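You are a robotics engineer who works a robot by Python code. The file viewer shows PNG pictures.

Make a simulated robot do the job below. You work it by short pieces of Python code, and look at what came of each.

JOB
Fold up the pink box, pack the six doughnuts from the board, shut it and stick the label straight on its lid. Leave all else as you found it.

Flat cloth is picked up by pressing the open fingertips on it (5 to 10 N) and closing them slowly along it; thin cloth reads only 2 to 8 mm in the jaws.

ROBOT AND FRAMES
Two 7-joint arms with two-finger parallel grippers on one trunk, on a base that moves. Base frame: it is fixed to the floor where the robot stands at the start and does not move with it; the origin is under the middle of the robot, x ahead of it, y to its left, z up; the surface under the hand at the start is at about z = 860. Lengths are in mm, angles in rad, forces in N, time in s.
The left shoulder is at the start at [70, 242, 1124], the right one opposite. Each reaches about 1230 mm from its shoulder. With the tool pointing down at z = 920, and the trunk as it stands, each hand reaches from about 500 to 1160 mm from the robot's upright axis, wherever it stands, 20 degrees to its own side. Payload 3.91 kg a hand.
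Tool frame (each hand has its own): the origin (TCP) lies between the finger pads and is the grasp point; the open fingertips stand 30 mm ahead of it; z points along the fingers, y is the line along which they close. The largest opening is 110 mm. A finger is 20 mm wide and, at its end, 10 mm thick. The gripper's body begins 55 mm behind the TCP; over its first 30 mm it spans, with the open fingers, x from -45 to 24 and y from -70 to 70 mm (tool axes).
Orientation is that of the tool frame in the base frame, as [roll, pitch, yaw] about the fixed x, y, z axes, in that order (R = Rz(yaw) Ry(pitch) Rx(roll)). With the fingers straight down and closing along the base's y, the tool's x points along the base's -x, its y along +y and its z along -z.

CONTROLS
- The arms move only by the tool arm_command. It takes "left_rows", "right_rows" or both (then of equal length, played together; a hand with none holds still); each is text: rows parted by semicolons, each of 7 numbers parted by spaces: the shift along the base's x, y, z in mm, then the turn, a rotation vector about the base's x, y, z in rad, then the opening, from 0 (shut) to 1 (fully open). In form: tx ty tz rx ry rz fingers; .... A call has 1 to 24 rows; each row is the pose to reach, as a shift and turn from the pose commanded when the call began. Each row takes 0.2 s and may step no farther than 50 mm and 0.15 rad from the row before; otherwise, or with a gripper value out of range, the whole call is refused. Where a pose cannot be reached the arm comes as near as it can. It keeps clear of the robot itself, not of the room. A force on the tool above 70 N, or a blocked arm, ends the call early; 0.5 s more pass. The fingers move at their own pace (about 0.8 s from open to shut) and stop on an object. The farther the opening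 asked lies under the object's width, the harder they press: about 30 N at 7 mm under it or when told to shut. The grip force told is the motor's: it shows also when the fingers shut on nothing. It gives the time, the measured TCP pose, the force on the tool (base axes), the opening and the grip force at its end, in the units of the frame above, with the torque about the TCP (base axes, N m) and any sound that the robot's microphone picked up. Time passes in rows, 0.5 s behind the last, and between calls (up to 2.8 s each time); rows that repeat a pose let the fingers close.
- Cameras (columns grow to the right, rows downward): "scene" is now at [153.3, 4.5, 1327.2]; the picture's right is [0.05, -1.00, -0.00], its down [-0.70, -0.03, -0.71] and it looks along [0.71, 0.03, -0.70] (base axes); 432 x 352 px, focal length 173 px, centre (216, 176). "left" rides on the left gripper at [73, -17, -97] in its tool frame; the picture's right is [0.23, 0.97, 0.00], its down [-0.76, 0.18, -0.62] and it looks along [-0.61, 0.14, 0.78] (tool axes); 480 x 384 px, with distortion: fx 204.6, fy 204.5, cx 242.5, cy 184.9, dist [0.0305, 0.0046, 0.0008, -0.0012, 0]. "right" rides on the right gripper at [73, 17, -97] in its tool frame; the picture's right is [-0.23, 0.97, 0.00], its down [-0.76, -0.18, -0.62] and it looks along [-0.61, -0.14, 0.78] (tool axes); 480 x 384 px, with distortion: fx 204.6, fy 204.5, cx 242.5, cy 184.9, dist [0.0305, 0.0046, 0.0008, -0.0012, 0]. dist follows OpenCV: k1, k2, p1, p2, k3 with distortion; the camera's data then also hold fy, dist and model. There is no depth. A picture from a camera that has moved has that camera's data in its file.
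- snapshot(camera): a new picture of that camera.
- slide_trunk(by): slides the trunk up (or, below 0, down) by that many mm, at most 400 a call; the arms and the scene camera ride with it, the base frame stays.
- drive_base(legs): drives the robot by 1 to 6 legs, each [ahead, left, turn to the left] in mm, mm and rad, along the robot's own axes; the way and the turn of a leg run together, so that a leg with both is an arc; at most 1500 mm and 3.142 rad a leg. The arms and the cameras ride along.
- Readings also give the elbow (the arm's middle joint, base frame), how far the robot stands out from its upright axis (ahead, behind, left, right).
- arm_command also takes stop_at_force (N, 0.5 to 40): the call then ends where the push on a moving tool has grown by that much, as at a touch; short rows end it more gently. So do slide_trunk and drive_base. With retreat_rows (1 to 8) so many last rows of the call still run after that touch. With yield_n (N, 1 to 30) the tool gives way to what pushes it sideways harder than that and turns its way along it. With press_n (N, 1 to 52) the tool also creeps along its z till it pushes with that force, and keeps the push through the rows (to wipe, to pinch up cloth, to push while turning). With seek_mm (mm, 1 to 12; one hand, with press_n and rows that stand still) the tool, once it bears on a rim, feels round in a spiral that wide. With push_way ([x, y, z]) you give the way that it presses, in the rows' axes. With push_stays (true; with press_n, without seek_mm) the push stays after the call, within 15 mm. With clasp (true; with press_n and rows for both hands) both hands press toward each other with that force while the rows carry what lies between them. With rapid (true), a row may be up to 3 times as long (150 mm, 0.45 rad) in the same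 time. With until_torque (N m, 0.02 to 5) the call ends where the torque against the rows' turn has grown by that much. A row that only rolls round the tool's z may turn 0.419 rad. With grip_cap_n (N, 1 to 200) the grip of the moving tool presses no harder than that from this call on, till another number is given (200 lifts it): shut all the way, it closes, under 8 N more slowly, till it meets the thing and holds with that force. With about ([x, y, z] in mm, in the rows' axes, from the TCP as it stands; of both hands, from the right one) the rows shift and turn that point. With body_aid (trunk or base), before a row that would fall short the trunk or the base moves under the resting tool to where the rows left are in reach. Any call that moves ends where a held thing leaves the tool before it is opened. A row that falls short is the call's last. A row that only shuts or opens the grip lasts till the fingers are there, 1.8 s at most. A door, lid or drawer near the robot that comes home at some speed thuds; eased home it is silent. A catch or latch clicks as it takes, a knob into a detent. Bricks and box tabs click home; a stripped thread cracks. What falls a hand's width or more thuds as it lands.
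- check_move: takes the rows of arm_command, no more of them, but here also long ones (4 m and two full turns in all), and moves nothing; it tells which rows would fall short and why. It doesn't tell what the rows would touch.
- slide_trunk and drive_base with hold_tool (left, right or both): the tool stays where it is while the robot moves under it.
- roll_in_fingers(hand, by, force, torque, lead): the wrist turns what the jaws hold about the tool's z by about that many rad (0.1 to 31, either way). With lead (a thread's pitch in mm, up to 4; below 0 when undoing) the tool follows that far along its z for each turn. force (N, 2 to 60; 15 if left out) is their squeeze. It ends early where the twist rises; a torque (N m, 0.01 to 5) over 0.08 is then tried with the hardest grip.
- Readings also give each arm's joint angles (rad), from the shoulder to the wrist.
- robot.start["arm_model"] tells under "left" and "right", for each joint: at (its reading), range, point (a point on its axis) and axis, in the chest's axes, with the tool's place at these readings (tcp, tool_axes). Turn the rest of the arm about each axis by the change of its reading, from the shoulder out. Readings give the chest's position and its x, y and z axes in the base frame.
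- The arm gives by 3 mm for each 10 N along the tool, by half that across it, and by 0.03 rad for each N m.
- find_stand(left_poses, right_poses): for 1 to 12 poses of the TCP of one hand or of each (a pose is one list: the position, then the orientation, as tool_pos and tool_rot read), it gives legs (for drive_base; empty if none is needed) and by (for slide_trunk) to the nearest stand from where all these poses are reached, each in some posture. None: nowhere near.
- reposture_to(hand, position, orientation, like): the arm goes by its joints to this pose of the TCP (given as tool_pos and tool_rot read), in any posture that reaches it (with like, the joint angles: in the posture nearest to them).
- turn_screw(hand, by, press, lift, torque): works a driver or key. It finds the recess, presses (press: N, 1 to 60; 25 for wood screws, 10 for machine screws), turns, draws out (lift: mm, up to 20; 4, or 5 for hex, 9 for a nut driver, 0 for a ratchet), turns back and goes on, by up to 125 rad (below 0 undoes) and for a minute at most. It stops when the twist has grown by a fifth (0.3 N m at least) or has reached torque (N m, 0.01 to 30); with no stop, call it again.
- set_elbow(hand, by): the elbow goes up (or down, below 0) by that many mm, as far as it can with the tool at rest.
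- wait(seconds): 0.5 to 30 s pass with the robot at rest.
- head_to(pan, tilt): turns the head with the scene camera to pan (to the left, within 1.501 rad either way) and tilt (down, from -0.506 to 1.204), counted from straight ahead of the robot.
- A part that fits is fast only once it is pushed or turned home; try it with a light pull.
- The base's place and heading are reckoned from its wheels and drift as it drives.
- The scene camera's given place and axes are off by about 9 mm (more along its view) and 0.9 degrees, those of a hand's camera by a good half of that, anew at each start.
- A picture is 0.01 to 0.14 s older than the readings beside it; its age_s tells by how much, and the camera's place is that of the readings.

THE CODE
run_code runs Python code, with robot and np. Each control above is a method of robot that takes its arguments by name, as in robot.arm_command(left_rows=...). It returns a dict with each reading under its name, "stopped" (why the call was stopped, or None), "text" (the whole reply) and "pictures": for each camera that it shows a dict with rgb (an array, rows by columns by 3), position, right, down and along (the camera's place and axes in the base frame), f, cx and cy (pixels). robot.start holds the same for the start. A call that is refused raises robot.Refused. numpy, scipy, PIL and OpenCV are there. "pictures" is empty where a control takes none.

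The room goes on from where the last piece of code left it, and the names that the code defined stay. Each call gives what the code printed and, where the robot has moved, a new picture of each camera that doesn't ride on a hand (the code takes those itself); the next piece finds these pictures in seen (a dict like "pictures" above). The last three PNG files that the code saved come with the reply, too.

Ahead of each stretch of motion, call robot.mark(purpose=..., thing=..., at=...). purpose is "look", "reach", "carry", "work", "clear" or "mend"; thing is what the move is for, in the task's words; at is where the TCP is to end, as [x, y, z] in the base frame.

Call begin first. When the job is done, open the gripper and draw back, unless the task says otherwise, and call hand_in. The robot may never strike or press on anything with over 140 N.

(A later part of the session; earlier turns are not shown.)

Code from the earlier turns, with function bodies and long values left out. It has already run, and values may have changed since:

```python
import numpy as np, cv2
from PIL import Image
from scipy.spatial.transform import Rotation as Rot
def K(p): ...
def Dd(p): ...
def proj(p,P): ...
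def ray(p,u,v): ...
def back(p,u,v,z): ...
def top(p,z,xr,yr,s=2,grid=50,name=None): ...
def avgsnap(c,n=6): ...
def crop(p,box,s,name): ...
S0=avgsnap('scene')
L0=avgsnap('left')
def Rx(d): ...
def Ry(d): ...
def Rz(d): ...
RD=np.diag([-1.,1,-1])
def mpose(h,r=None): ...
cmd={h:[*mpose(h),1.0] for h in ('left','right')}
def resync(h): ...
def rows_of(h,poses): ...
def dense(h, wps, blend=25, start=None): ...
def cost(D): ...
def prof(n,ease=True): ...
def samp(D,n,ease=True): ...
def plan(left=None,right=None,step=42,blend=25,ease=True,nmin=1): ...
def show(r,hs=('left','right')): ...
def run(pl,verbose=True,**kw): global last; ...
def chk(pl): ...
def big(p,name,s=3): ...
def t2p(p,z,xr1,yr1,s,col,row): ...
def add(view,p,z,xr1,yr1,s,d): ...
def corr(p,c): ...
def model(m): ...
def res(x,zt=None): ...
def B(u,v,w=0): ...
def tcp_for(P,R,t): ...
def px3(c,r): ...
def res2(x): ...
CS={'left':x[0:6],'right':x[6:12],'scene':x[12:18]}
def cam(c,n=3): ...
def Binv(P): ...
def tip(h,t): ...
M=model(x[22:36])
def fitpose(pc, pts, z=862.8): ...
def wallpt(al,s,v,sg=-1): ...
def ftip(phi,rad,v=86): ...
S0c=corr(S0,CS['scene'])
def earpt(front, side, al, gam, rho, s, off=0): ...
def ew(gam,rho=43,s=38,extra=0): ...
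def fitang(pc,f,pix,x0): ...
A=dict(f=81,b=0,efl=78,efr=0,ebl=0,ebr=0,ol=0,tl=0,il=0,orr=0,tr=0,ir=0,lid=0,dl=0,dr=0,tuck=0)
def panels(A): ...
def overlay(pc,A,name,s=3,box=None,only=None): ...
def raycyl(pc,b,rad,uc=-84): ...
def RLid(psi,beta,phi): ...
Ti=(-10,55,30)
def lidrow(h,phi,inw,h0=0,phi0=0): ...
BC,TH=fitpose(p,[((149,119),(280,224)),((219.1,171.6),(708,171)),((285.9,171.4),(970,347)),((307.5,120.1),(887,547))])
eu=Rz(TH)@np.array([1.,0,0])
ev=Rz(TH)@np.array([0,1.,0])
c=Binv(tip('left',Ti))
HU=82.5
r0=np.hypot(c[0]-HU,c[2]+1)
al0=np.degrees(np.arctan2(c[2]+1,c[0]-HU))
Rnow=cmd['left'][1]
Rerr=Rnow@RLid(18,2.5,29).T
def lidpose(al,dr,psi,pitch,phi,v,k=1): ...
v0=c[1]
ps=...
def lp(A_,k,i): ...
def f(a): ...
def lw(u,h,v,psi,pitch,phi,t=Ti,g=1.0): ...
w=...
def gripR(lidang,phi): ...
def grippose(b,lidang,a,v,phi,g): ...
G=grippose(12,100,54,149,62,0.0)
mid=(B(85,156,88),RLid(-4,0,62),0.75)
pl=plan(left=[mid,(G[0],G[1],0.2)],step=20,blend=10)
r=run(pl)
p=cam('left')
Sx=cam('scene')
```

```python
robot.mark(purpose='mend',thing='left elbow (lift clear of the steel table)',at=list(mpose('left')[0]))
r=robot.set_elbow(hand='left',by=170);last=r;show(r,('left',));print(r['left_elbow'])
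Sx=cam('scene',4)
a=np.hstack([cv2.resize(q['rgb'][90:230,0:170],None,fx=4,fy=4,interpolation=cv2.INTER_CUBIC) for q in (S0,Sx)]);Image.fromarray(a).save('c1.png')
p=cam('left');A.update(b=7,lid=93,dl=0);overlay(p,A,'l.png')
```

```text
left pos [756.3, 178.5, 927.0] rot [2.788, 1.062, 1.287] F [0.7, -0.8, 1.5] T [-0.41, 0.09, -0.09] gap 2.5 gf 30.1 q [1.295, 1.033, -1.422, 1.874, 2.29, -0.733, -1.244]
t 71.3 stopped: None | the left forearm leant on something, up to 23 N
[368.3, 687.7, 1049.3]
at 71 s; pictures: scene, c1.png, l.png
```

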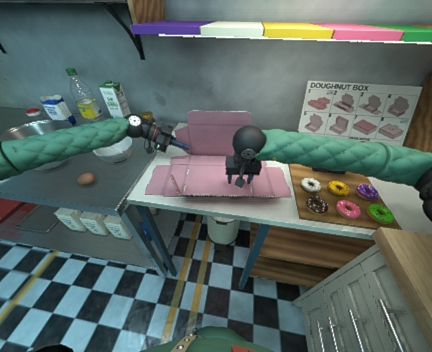

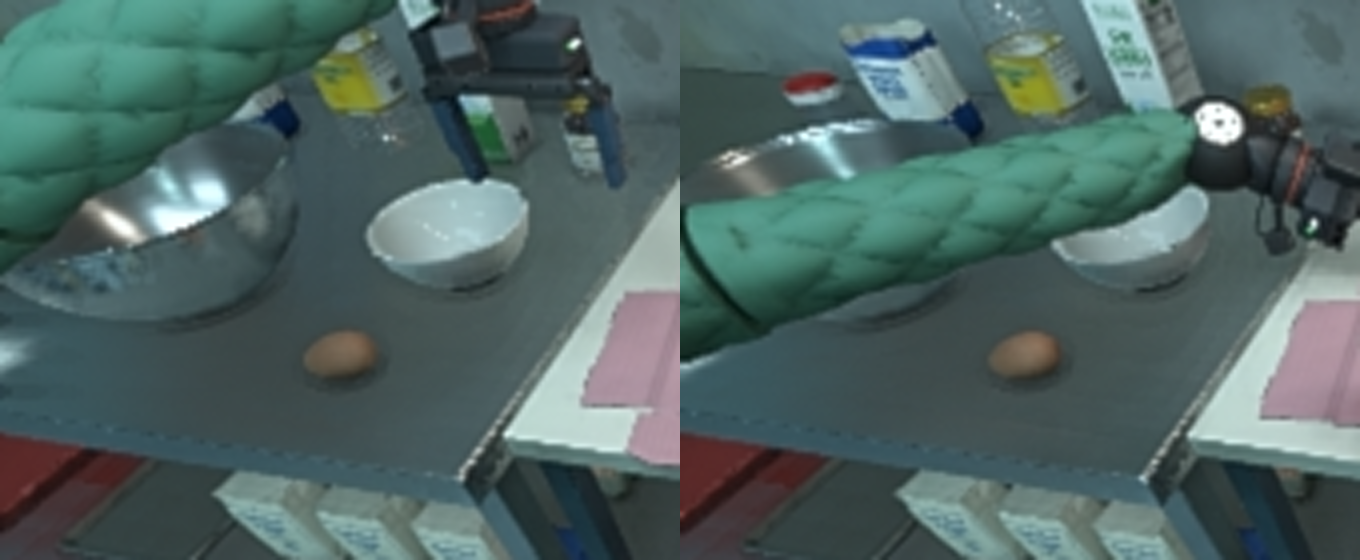

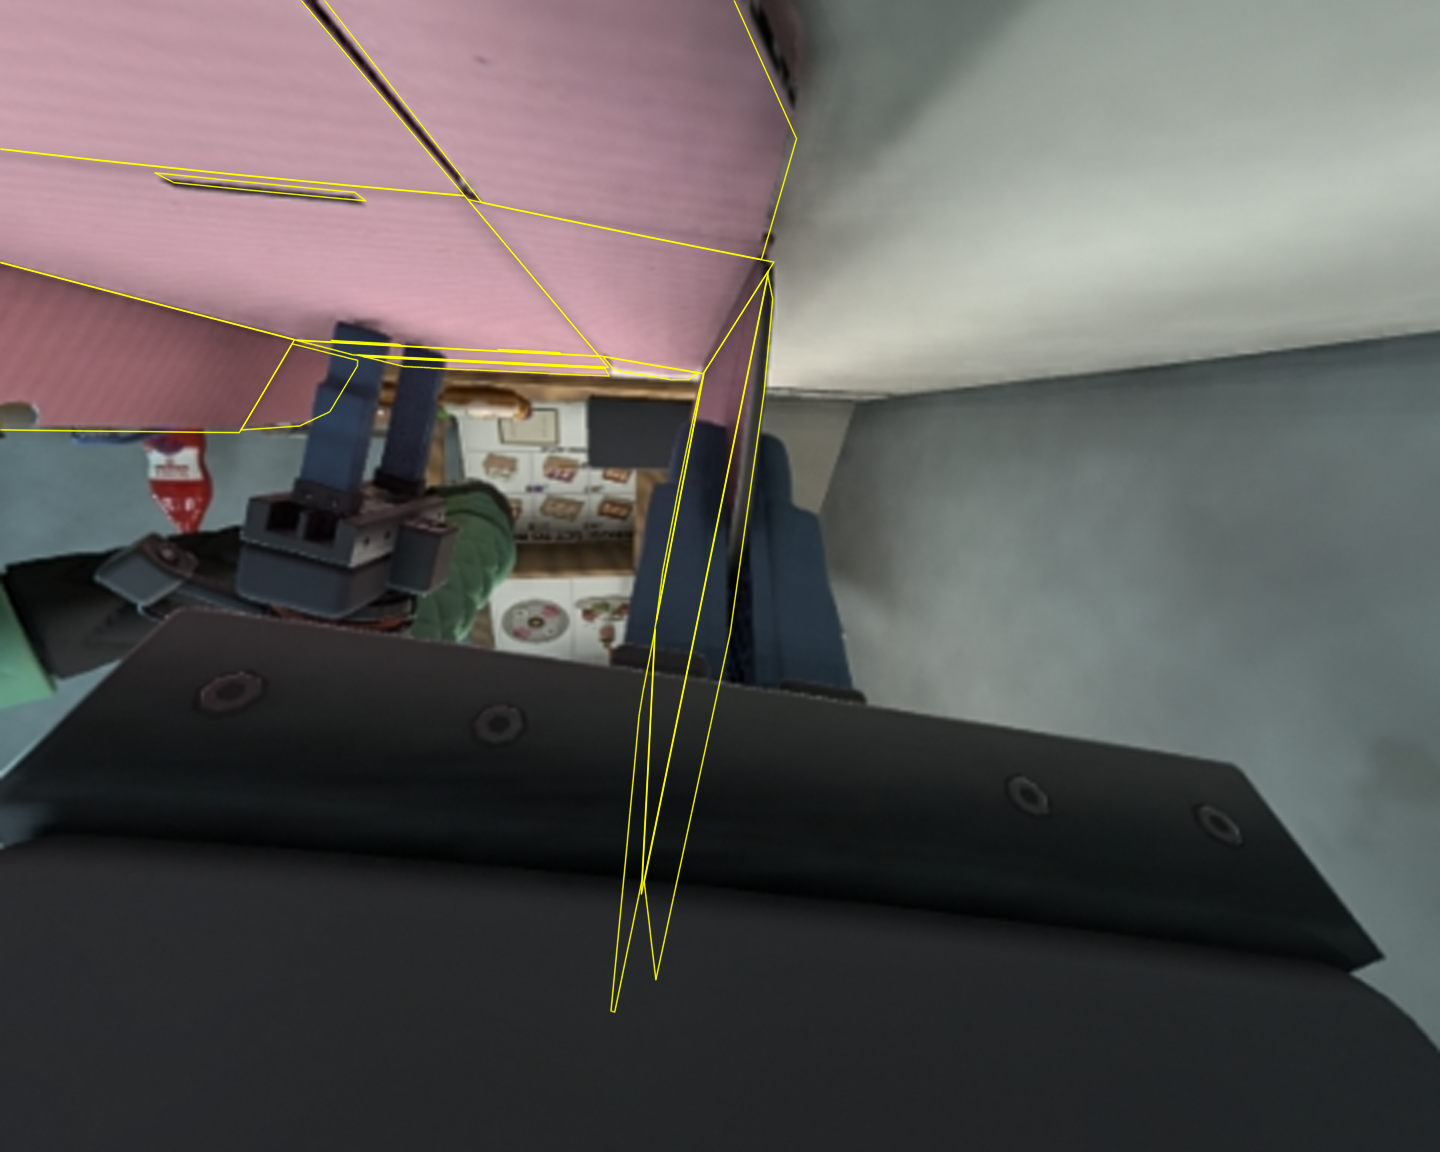

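```python
def rayv(pc,b,v):
    d=Rz(-TH)@ray(pc,*px3(*b));o=Binv(pc['position']);return o+d*(v-o[1])/d[1]
print([rayv(p,b,-70) for b in [(455,525),(445,585),(405,515)]])
resync('left');HU=83.5
P0,R0_,_=cmd['left'];b0=3.5
def hinge(b): return B(HU+64*np.cos(np.radians(b)),0,-1+64*np.sin(np.radians(b)))
def lidgrip(b,dL=0):
    Rr=Rot.from_rotvec(-np.radians(dL)*ev).as_matrix()
    return (hinge(b)+Rr@(P0-hinge(b0)),Rr@R0_,0.0)
ps=[lidgrip(b) for b in (7,14,24,35,46,57,68,79,87,92)]
pl={'left':ps};chk(pl)
robot.mark(purpose='work',thing='pink box back wall (fold up)',at=list(ps[-1][0]))
r=run(pl)
print(Binv(mpose('left')[0]),r['right_force'],r['right_tool_pos'],r['left_elbow'])
p=cam('left');A.update(b=92,lid=8,dl=0);overlay(p,A,'l.png');Sx=cam('scene');overlay(Sx,A,'s.png',6,(100,60,320,215))
```

```text
[array([ 13.95, -70.  ,  96.57]), array([  7.11, -70.  , 129.47]), array([-10.61, -70.  ,  91.64])]
10 rows: every row is in reach
left pos [690.6, 177.1, 987.8] rot [2.773, 1.045, 1.279] F [5.8, -0.9, -8.5] T [0.18, -0.32, 0.14] gap 2.5 gf 30.2 q [1.405, 1.131, -1.452, 2.056, 2.238, -0.7, -1.089]
t 73.6 stopped: None | left joints allow a turn about the tool's z of: [2.094, -4.538]
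[ 69.2  150.75 125.  ] [-1.9, 0.5, 39.5] [608.4, -55.0, 894.8] [329.9, 715.5, 1083.9]
at 74 s; pictures: scene, l.png, s.png
```

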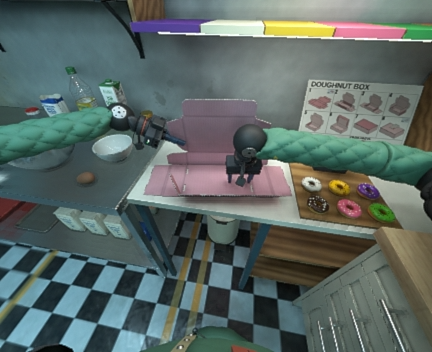

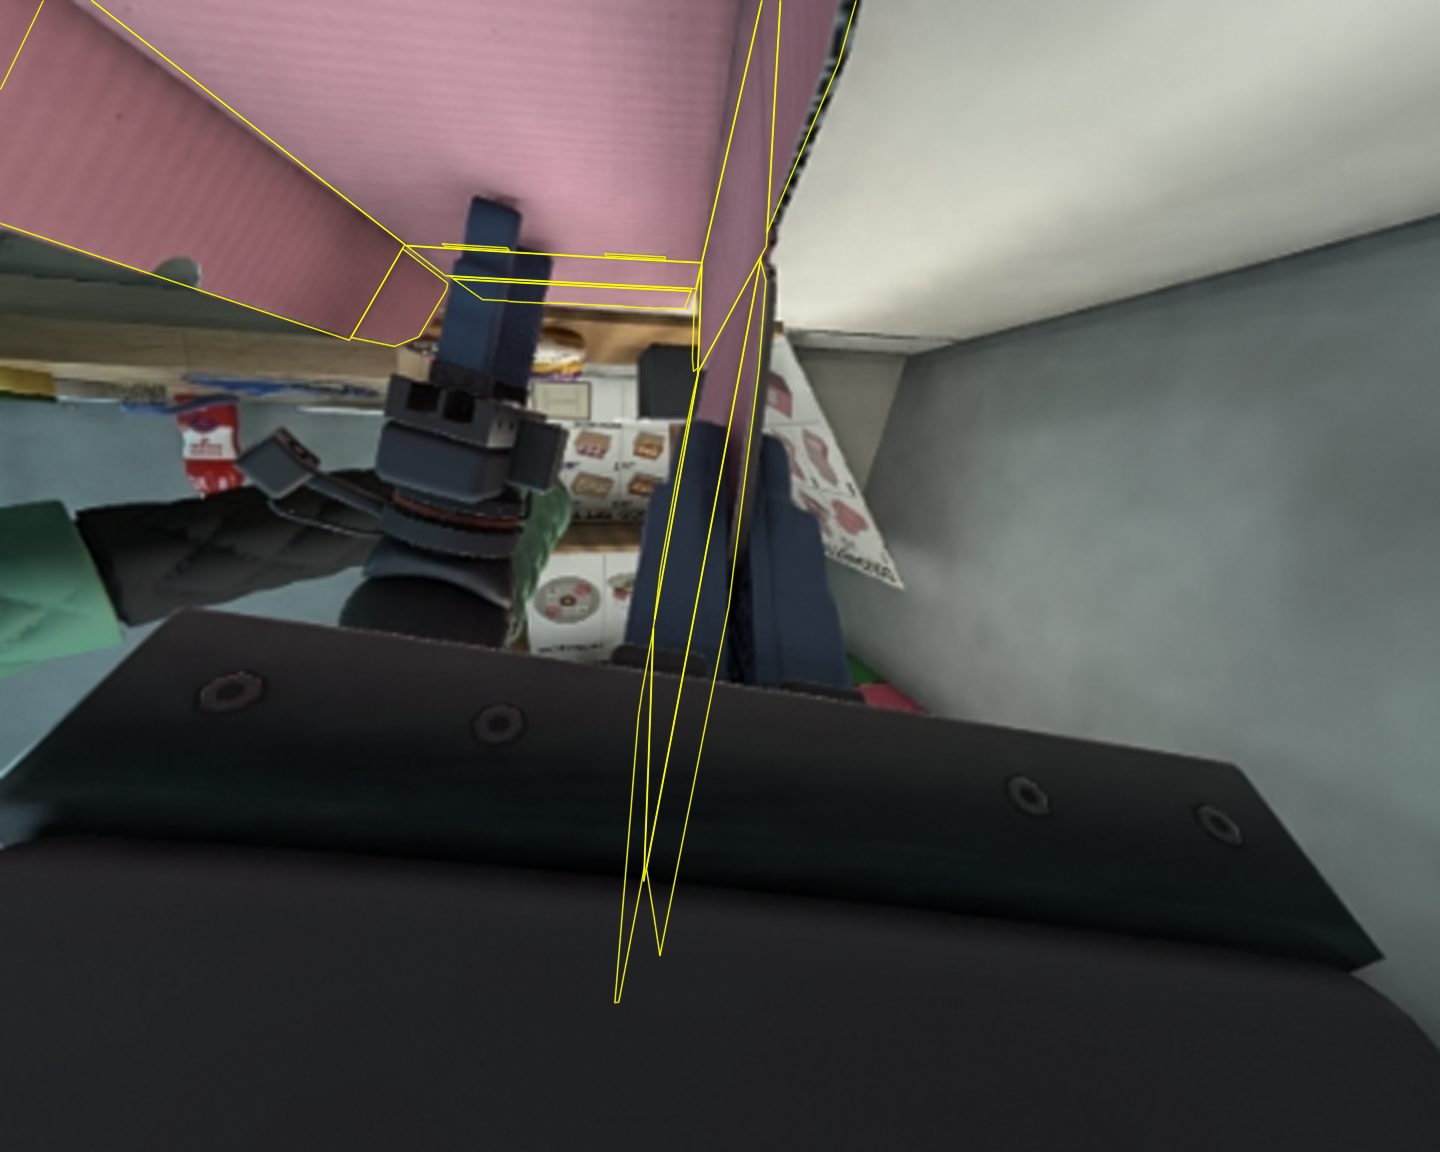

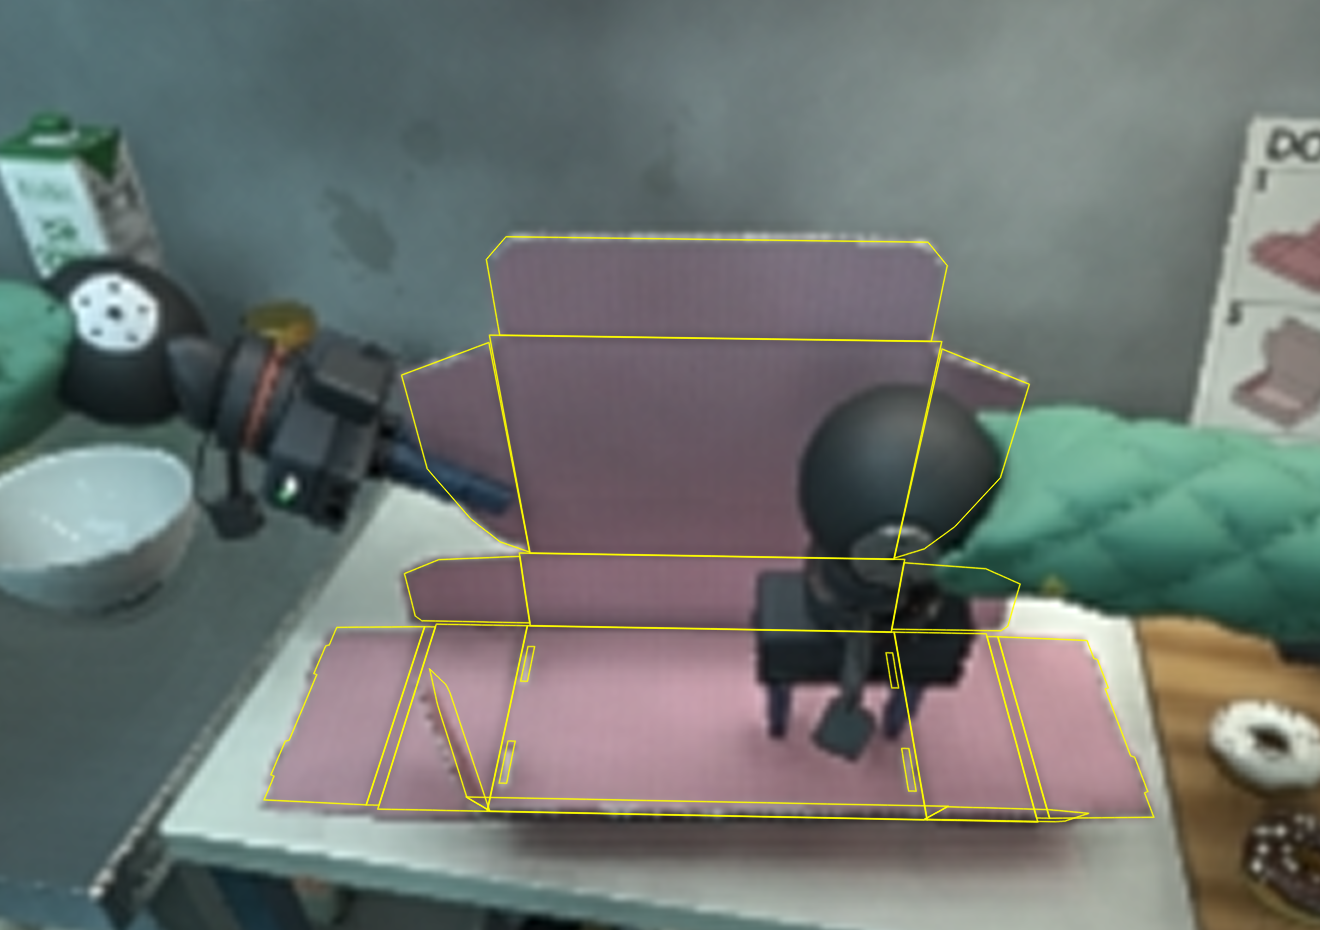

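```python
def lidgrip2(b,dL,dz):
    q=lidgrip(b,dL);return (q[0]+[0,0,dz],q[1],0.0)
ps=[lidgrip2(*a) for a in [(98,2,-1),(108,5,-1.3),(118,7,-1.3),(127,6,-1.3),(133,5,-1.3),(133,5,-1.3),(133,5,-1.3)]]
robot.mark(purpose='work',thing='pink box back wall (fold up)',at=list(ps[-1][0]))
r=run({'left':ps});print(r['left_elbow'],r['right_force'])
if np.linalg.norm(r['left_force'])<16:
    ps=[lidgrip2(*a) for a in [(139,3,-1.3),(146,0,-1.3),(152,-3,-1.3),(152,-3,-1.3),(152,-3,-1.3)]]
    r=run({'left':ps});print(r['left_elbow'],r['right_force'])
    for t in (1,1.5):
        r=robot.wait(seconds=t);last=r;print(r['left_force'],r['left_ft_torque'])
p=cam('left');A.update(b=152,lid=-55,dl=0);overlay(p,A,'l.png');Sx=cam('scene');overlay(Sx,A,'s.png',6,(100,60,320,215))
```

```text
left pos [642.9, 175.9, 974.3] rot [2.612, 1.012, 1.144] F [-1.1, -2.5, 10.3] T [0.43, -0.17, 0.19] gap 2.5 gf 30.1 q [1.367, 1.196, -1.464, 2.173, 2.157, -0.606, -1.114]
t 75.0 stopped: None | left joints allow a turn about the tool's z of: [1.92, -4.712]
[300.7, 731.3, 1081.4] [-1.8, 3.5, 40.6]
left pos [638.3, 175.5, 962.2] rot [2.875, 1.062, 1.363] F [-1.3, -2.2, 17.8] T [0.45, -0.15, 0.11] gap 2.5 gf 29.5 q [1.351, 1.185, -1.464, 2.15, 2.218, -0.663, -1.059]
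t 76.3 stopped: None | left joints allow a turn about the tool's z of: [2.094, -4.538]
[301.1, 733.6, 1076.6] [-2.3, 3.2, 39.9]
[-2.8, -1.5, 15.0] [0.0, -0.06, 0.0]
[-2.3, -1.5, 14.5] [-0.46, -0.08, -0.1]
at 79 s; pictures: scene, l.png, s.png
```

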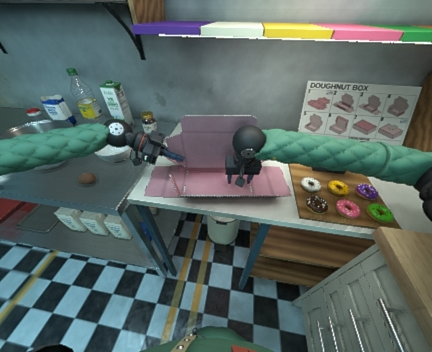

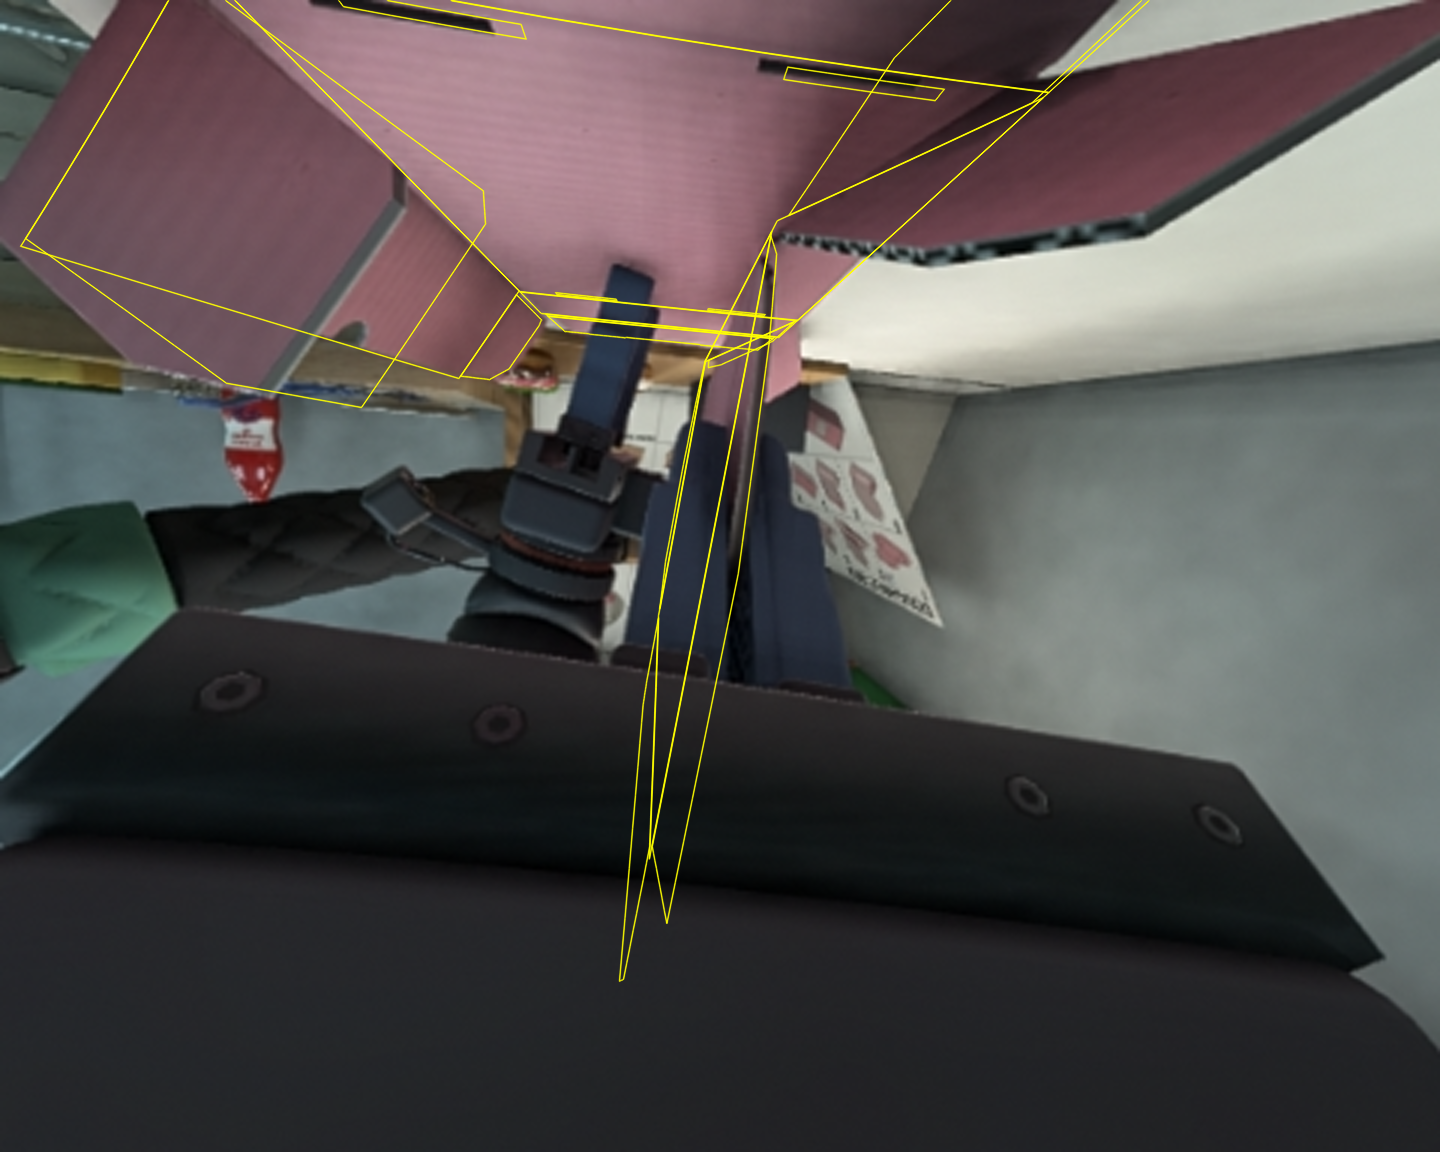

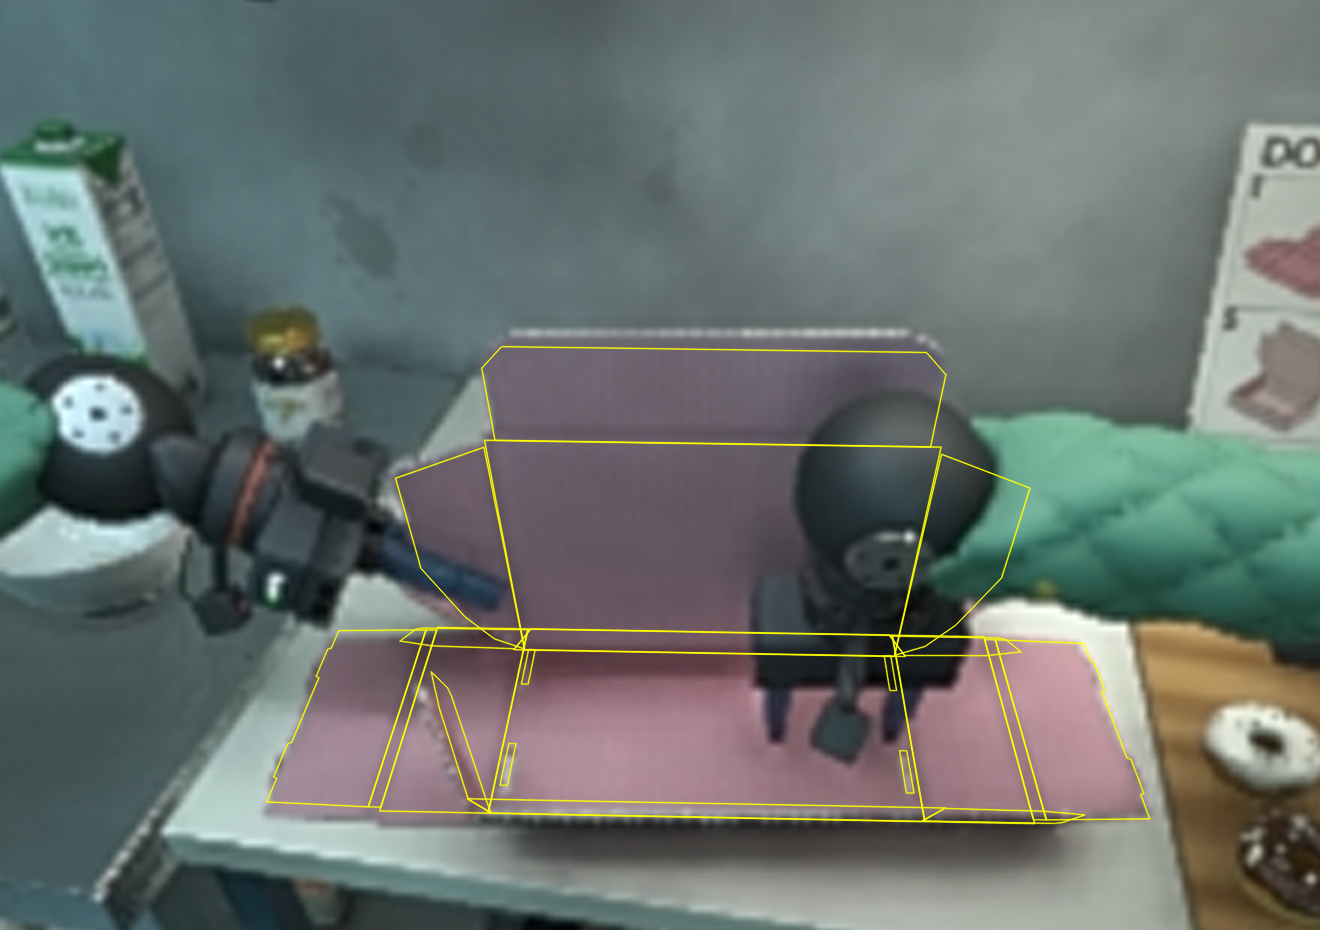

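```python
for k,b in dict(BLn=(760,66),FLf=(493,26)).items(): print(k,Binv(back(p,*px3(*b),862.8)),M[k])
def lg3(b,dL,dz,du,g=0.0):
    q=lidgrip(b,dL);return (q[0]+[0,0,dz]+eu*du,q[1],g)
ps=[lg3(*a) for a in [(146,-2,-1,-1),(135,0,-1.3,-2),(122,0,-1.8,-3),(108,-2,-2,-3.5),(95,-6,-2,-4),(85,-10,-2,-4),(80,-13,-2,-4),(80,-13,-2,-4),(80,-13,-2,-4)]]
robot.mark(purpose='work',thing='pink box back wall (set upright)',at=list(ps[-1][0]))
r=run({'left':ps});print(r['left_elbow'],r['right_force'])
p=cam('left');A.update(b=80,lid=7,dl=0);overlay(p,A,'l.png');Sx=cam('scene');overlay(Sx,A,'s.png',6,(100,60,320,215))
```

```text
BLn [ 21.59 123.37   0.  ] (np.float64(27.326880214310425), np.float64(122.20246510888846))
FLf [-33.16 122.32   0.  ] (np.float64(-27.326880214310425), np.float64(122.20246510888846))
left pos [713.7, 177.8, 986.2] rot [-3.02, 1.078, 1.708] F [0.8, 3.9, -3.2] T [-0.08, 0.04, 0.03] gap 2.5 gf 30.1 q [1.419, 1.077, -1.459, 1.951, 2.368, -0.831, -0.995]
t 81.0 stopped: None | left joints allow a turn about the tool's z of: [2.094, -4.363]
[357.9, 702.1, 1083.9] [0.8, -1.8, 37.4]
at 81 s; pictures: scene, l.png, s.png
```

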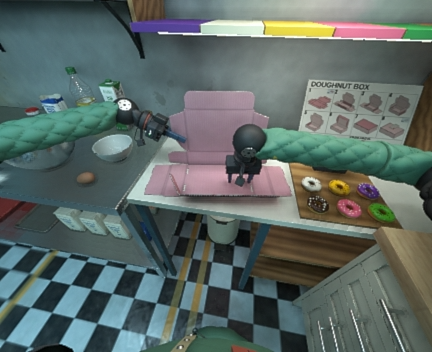

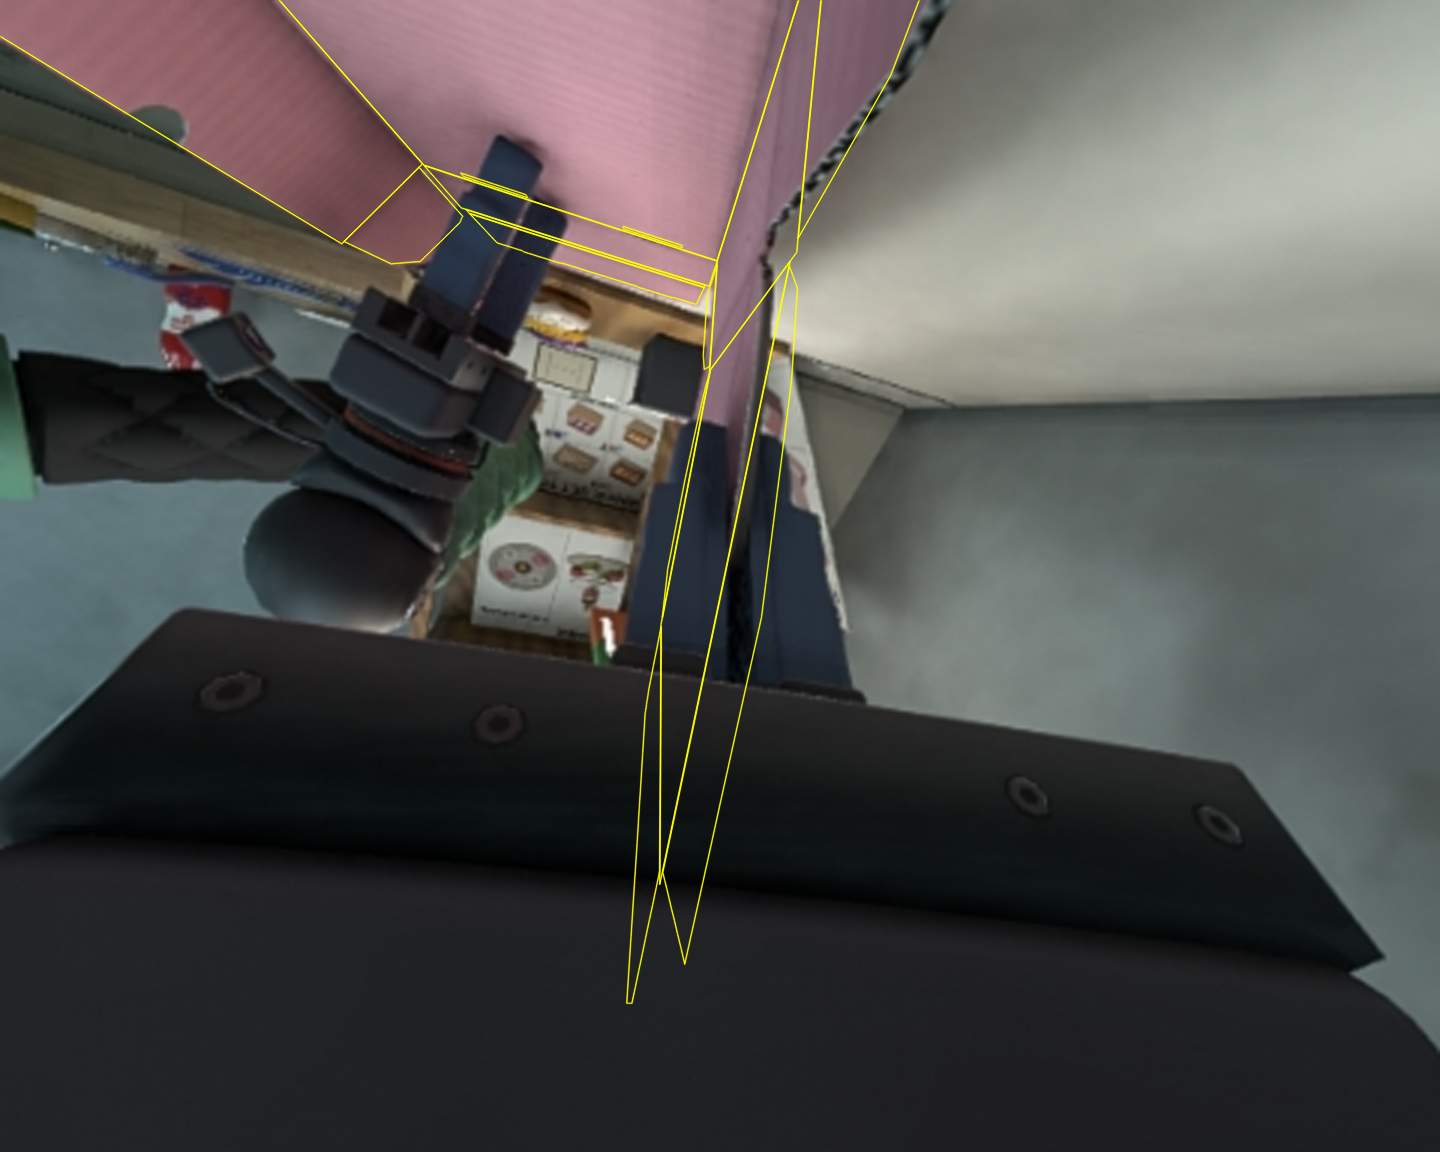

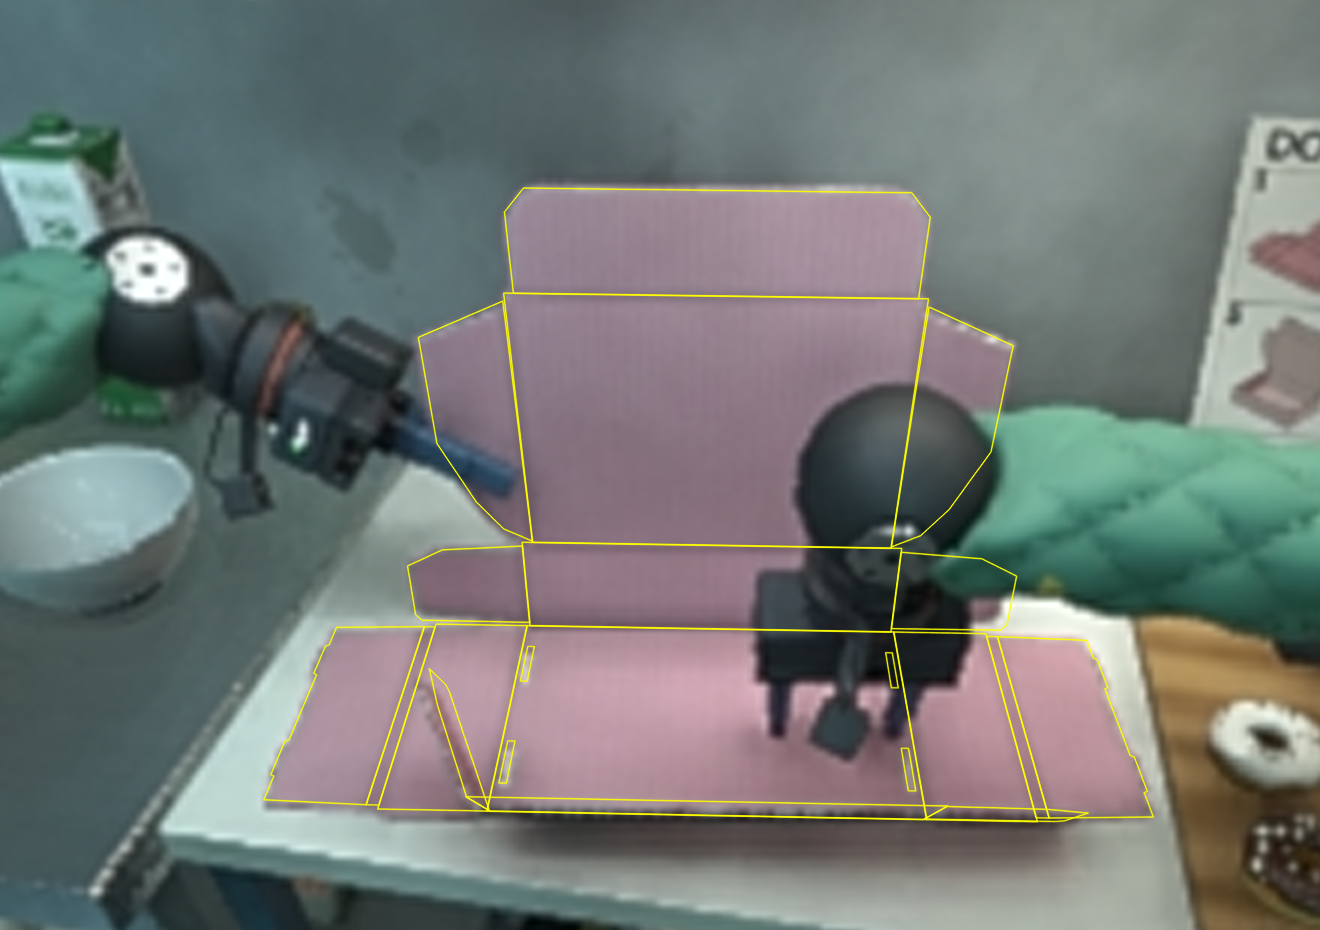

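```python
resync('left');P1,R1_,_=cmd['left']
def RS(roll,lean,yaw=0): return Rz(TH+yaw)@Ry(-lean)@Rx(-roll)@RD   # closing along v, top leaning to +v by roll, to the robot by lean
RE=RS(15,20)
Tin=(0,-38,30)   # middle of the inner fingertip at opening 0.6
w=[(P1,R1_,0.3),(P1-R1_[:,2]*25,R1_,0.55),(P1-R1_[:,2]*75+[0,0,5],R1_,0.6),(tcp_for(B(125,215,85),RE,Tin),RE,0.6)]
pl=plan(left=w[1:],step=40,blend=15);pl['left']=[w[0],(P1,R1_,0.5)]+[(a,b,max(c,0.55)) for a,b,c in pl['left']];chk(pl)
robot.mark(purpose='clear',thing='pink box lid',at=list(w[-1][0]))
r=run(pl);print(r['left_elbow'])
p=cam('left');A.update(b=76,lid=5,dl=0);overlay(p,A,'l.png');Sx=cam('scene');overlay(Sx,A,'s.png',6,(100,60,320,215))
```

```text
18 rows: every row is in reach
left pos [737.8, 285.4, 963.7] rot [-2.879, 0.344, -3.12] F [-0.4, -0.1, -0.5] T [-0.01, -0.01, 0.0] gap 65.9 gf 0.1 q [1.796, 1.105, -1.794, 2.051, 1.515, -1.093, 0.942]
t 86.9 stopped: None | left joints allow a turn about the tool's z of: [3.84, -1.92]
[341.0, 709.0, 1169.7]
at 87 s; pictures: scene, l.png, s.png
```

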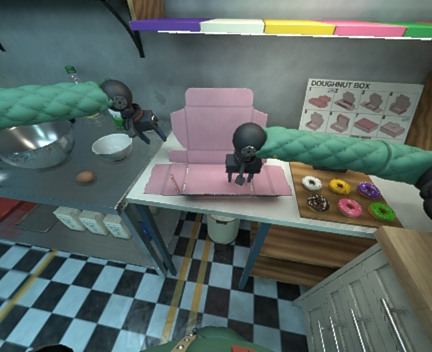

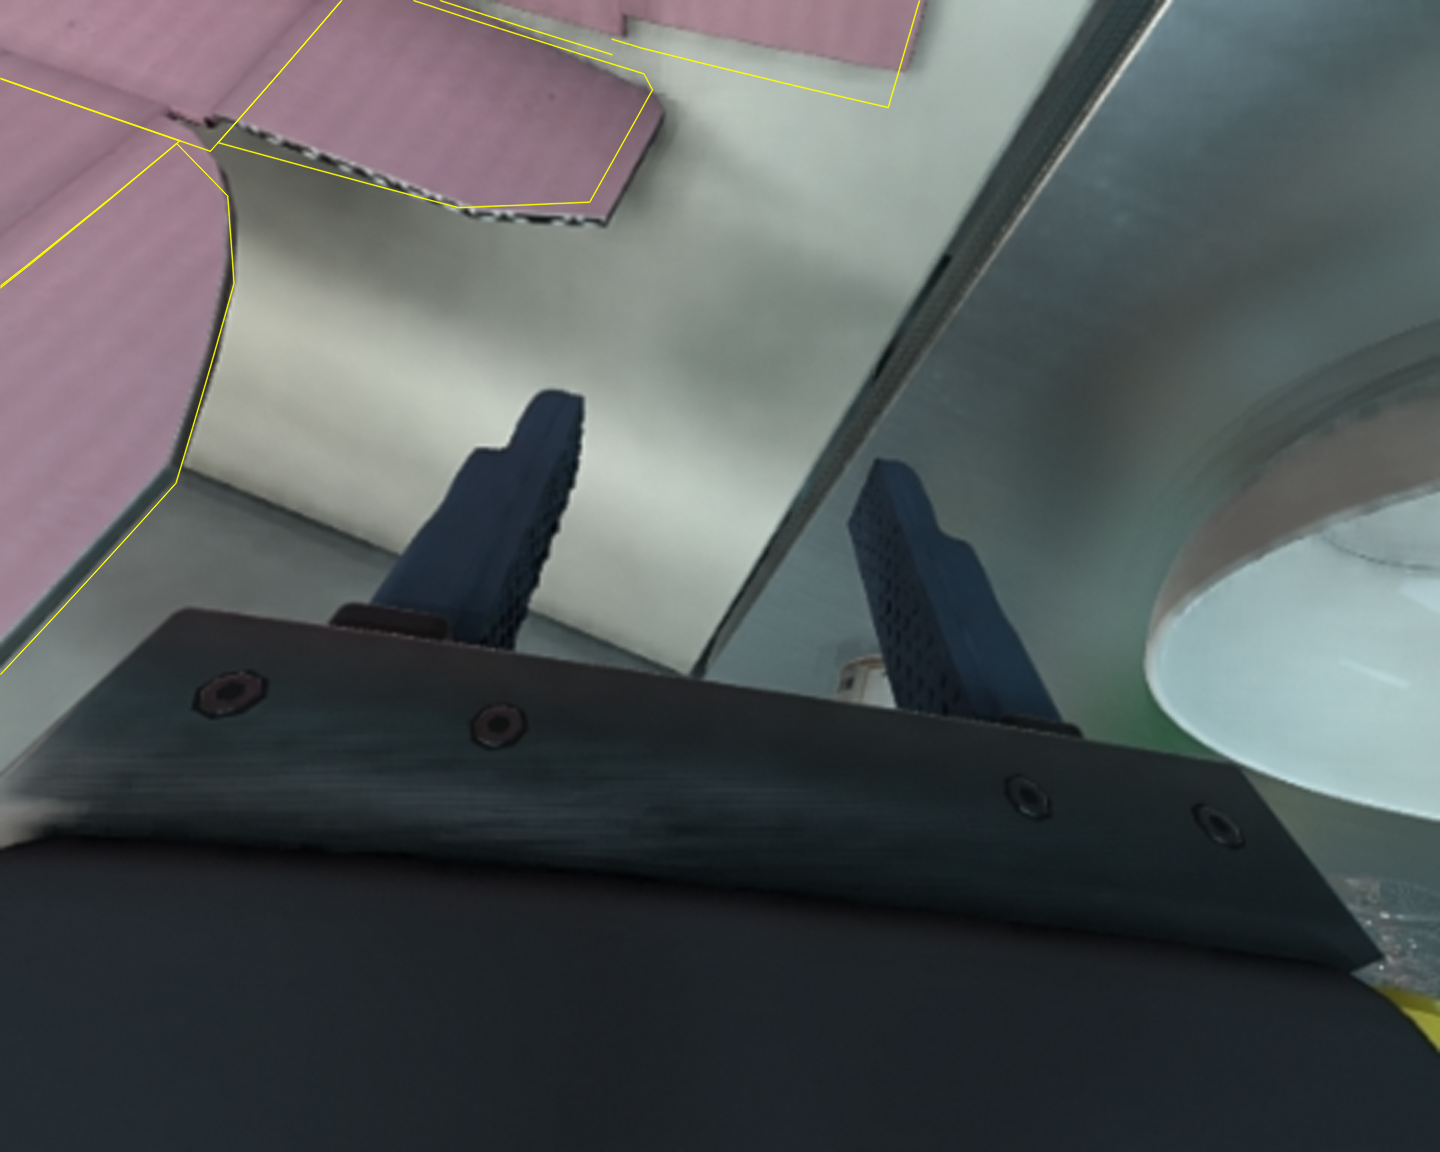

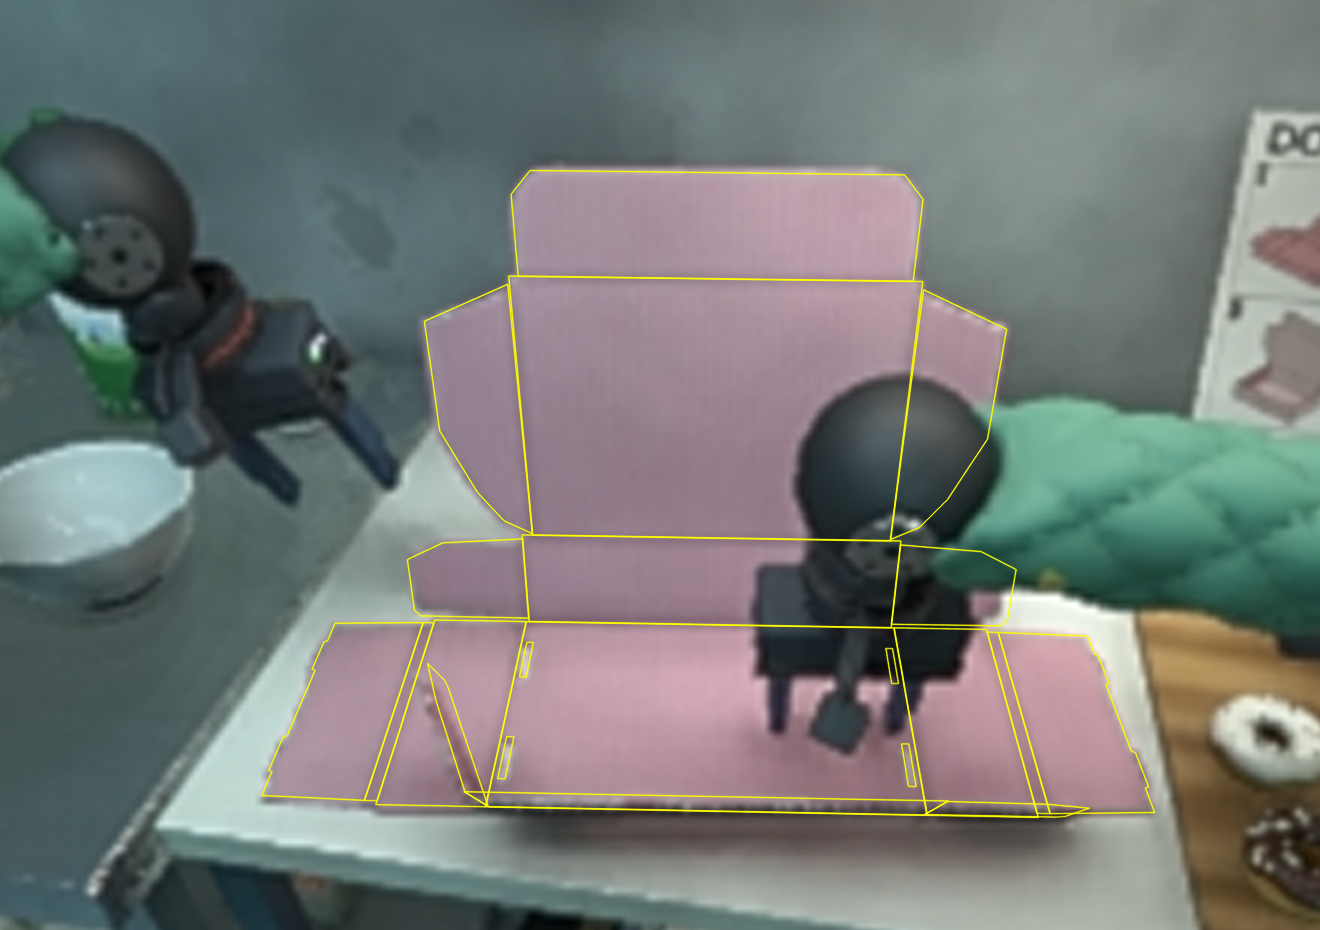

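```python
Rr=cam('right');
def fit2(sets,z=862.8):
    A_=[];Bp=[]
    for pc,pts in sets:
        for a,b in pts: A_.append(a);Bp.append(back(pc,*px3(*b),z)[:2])
    A_=np.array(A_,float);Bp=np.array(Bp);a0=A_.mean(0);b0=Bp.mean(0);H=(A_-a0).T@(Bp-b0);th=np.arctan2(H[0,1]-H[1,0],H[0,0]+H[1,1])
    Rm=Rz(np.degrees(th))[:2,:2];c=b0-Rm@a0;print('fit',c,np.degrees(th),'res',(Bp-(A_@Rm.T+c)).round(1).tolist());return np.r_[c,z],np.degrees(th)
def setbox(bc,th):
    global BC,TH,eu,ev
    BC=np.array(bc,float);TH=th;eu=Rz(TH)@np.array([1.,0,0]);ev=Rz(TH)@np.array([0,1.,0])
setbox(*fit2([(p,[((78.7,260.3),(908,68)),((84,193),(626,36))]),(Rr,[(M['FRn'],(446,350)),(M['FRf'],(530,470)),(M['BRn'],(615,592))])]))
overlay(Rr,A,'r.png')
def plane(pc,a,b): n=np.cross(ray(pc,*px3(*a)),ray(pc,*px3(*b)));n/=np.linalg.norm(n);return n,n@pc['position']
L0c=corr(L0,CS['left'])
pls=[plane(p,(1175,0),(705,678)),plane(L0c,(885,0),(635,668)),plane(S0c,(352,622),(440,492))]
for X in (550,700,850):
    s=np.linalg.lstsq(np.array([n[1:] for n,_ in pls]),np.array([d-n[0]*X for n,d in pls]),rcond=None)[0];print('steel edge',X,s)
def tri(*vs):
    Aa=np.zeros((3,3));bb=np.zeros(3)
    for pc,b in vs:
        d=ray(pc,*px3(*b));Pm=np.eye(3)-np.outer(d,d);Aa+=Pm;bb+=Pm@pc['position']
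    return np.linalg.solve(Aa,bb)
print('bowl rim right',tri((p,(1150,650)),(L0c,(868,550)),(S0c,(397,432))),'egg',tri((L0c,(1350,145)),(S0c,(256,536))))
```

```text
fit [622.56  24.07] 2.5054086941733162 res [[-0.8, 1.2], [1.7, 1.9], [-0.7, -0.7], [-1.1, -1.0], [0.9, -1.4]]
steel edge 550 [344.62 857.07]
steel edge 700 [327.23 860.79]
steel edge 850 [309.84 864.51]
bowl rim right [745.3  382.86 937.71] egg [579.74 503.15 885.66]
at 87 s; pictures: r.png
```

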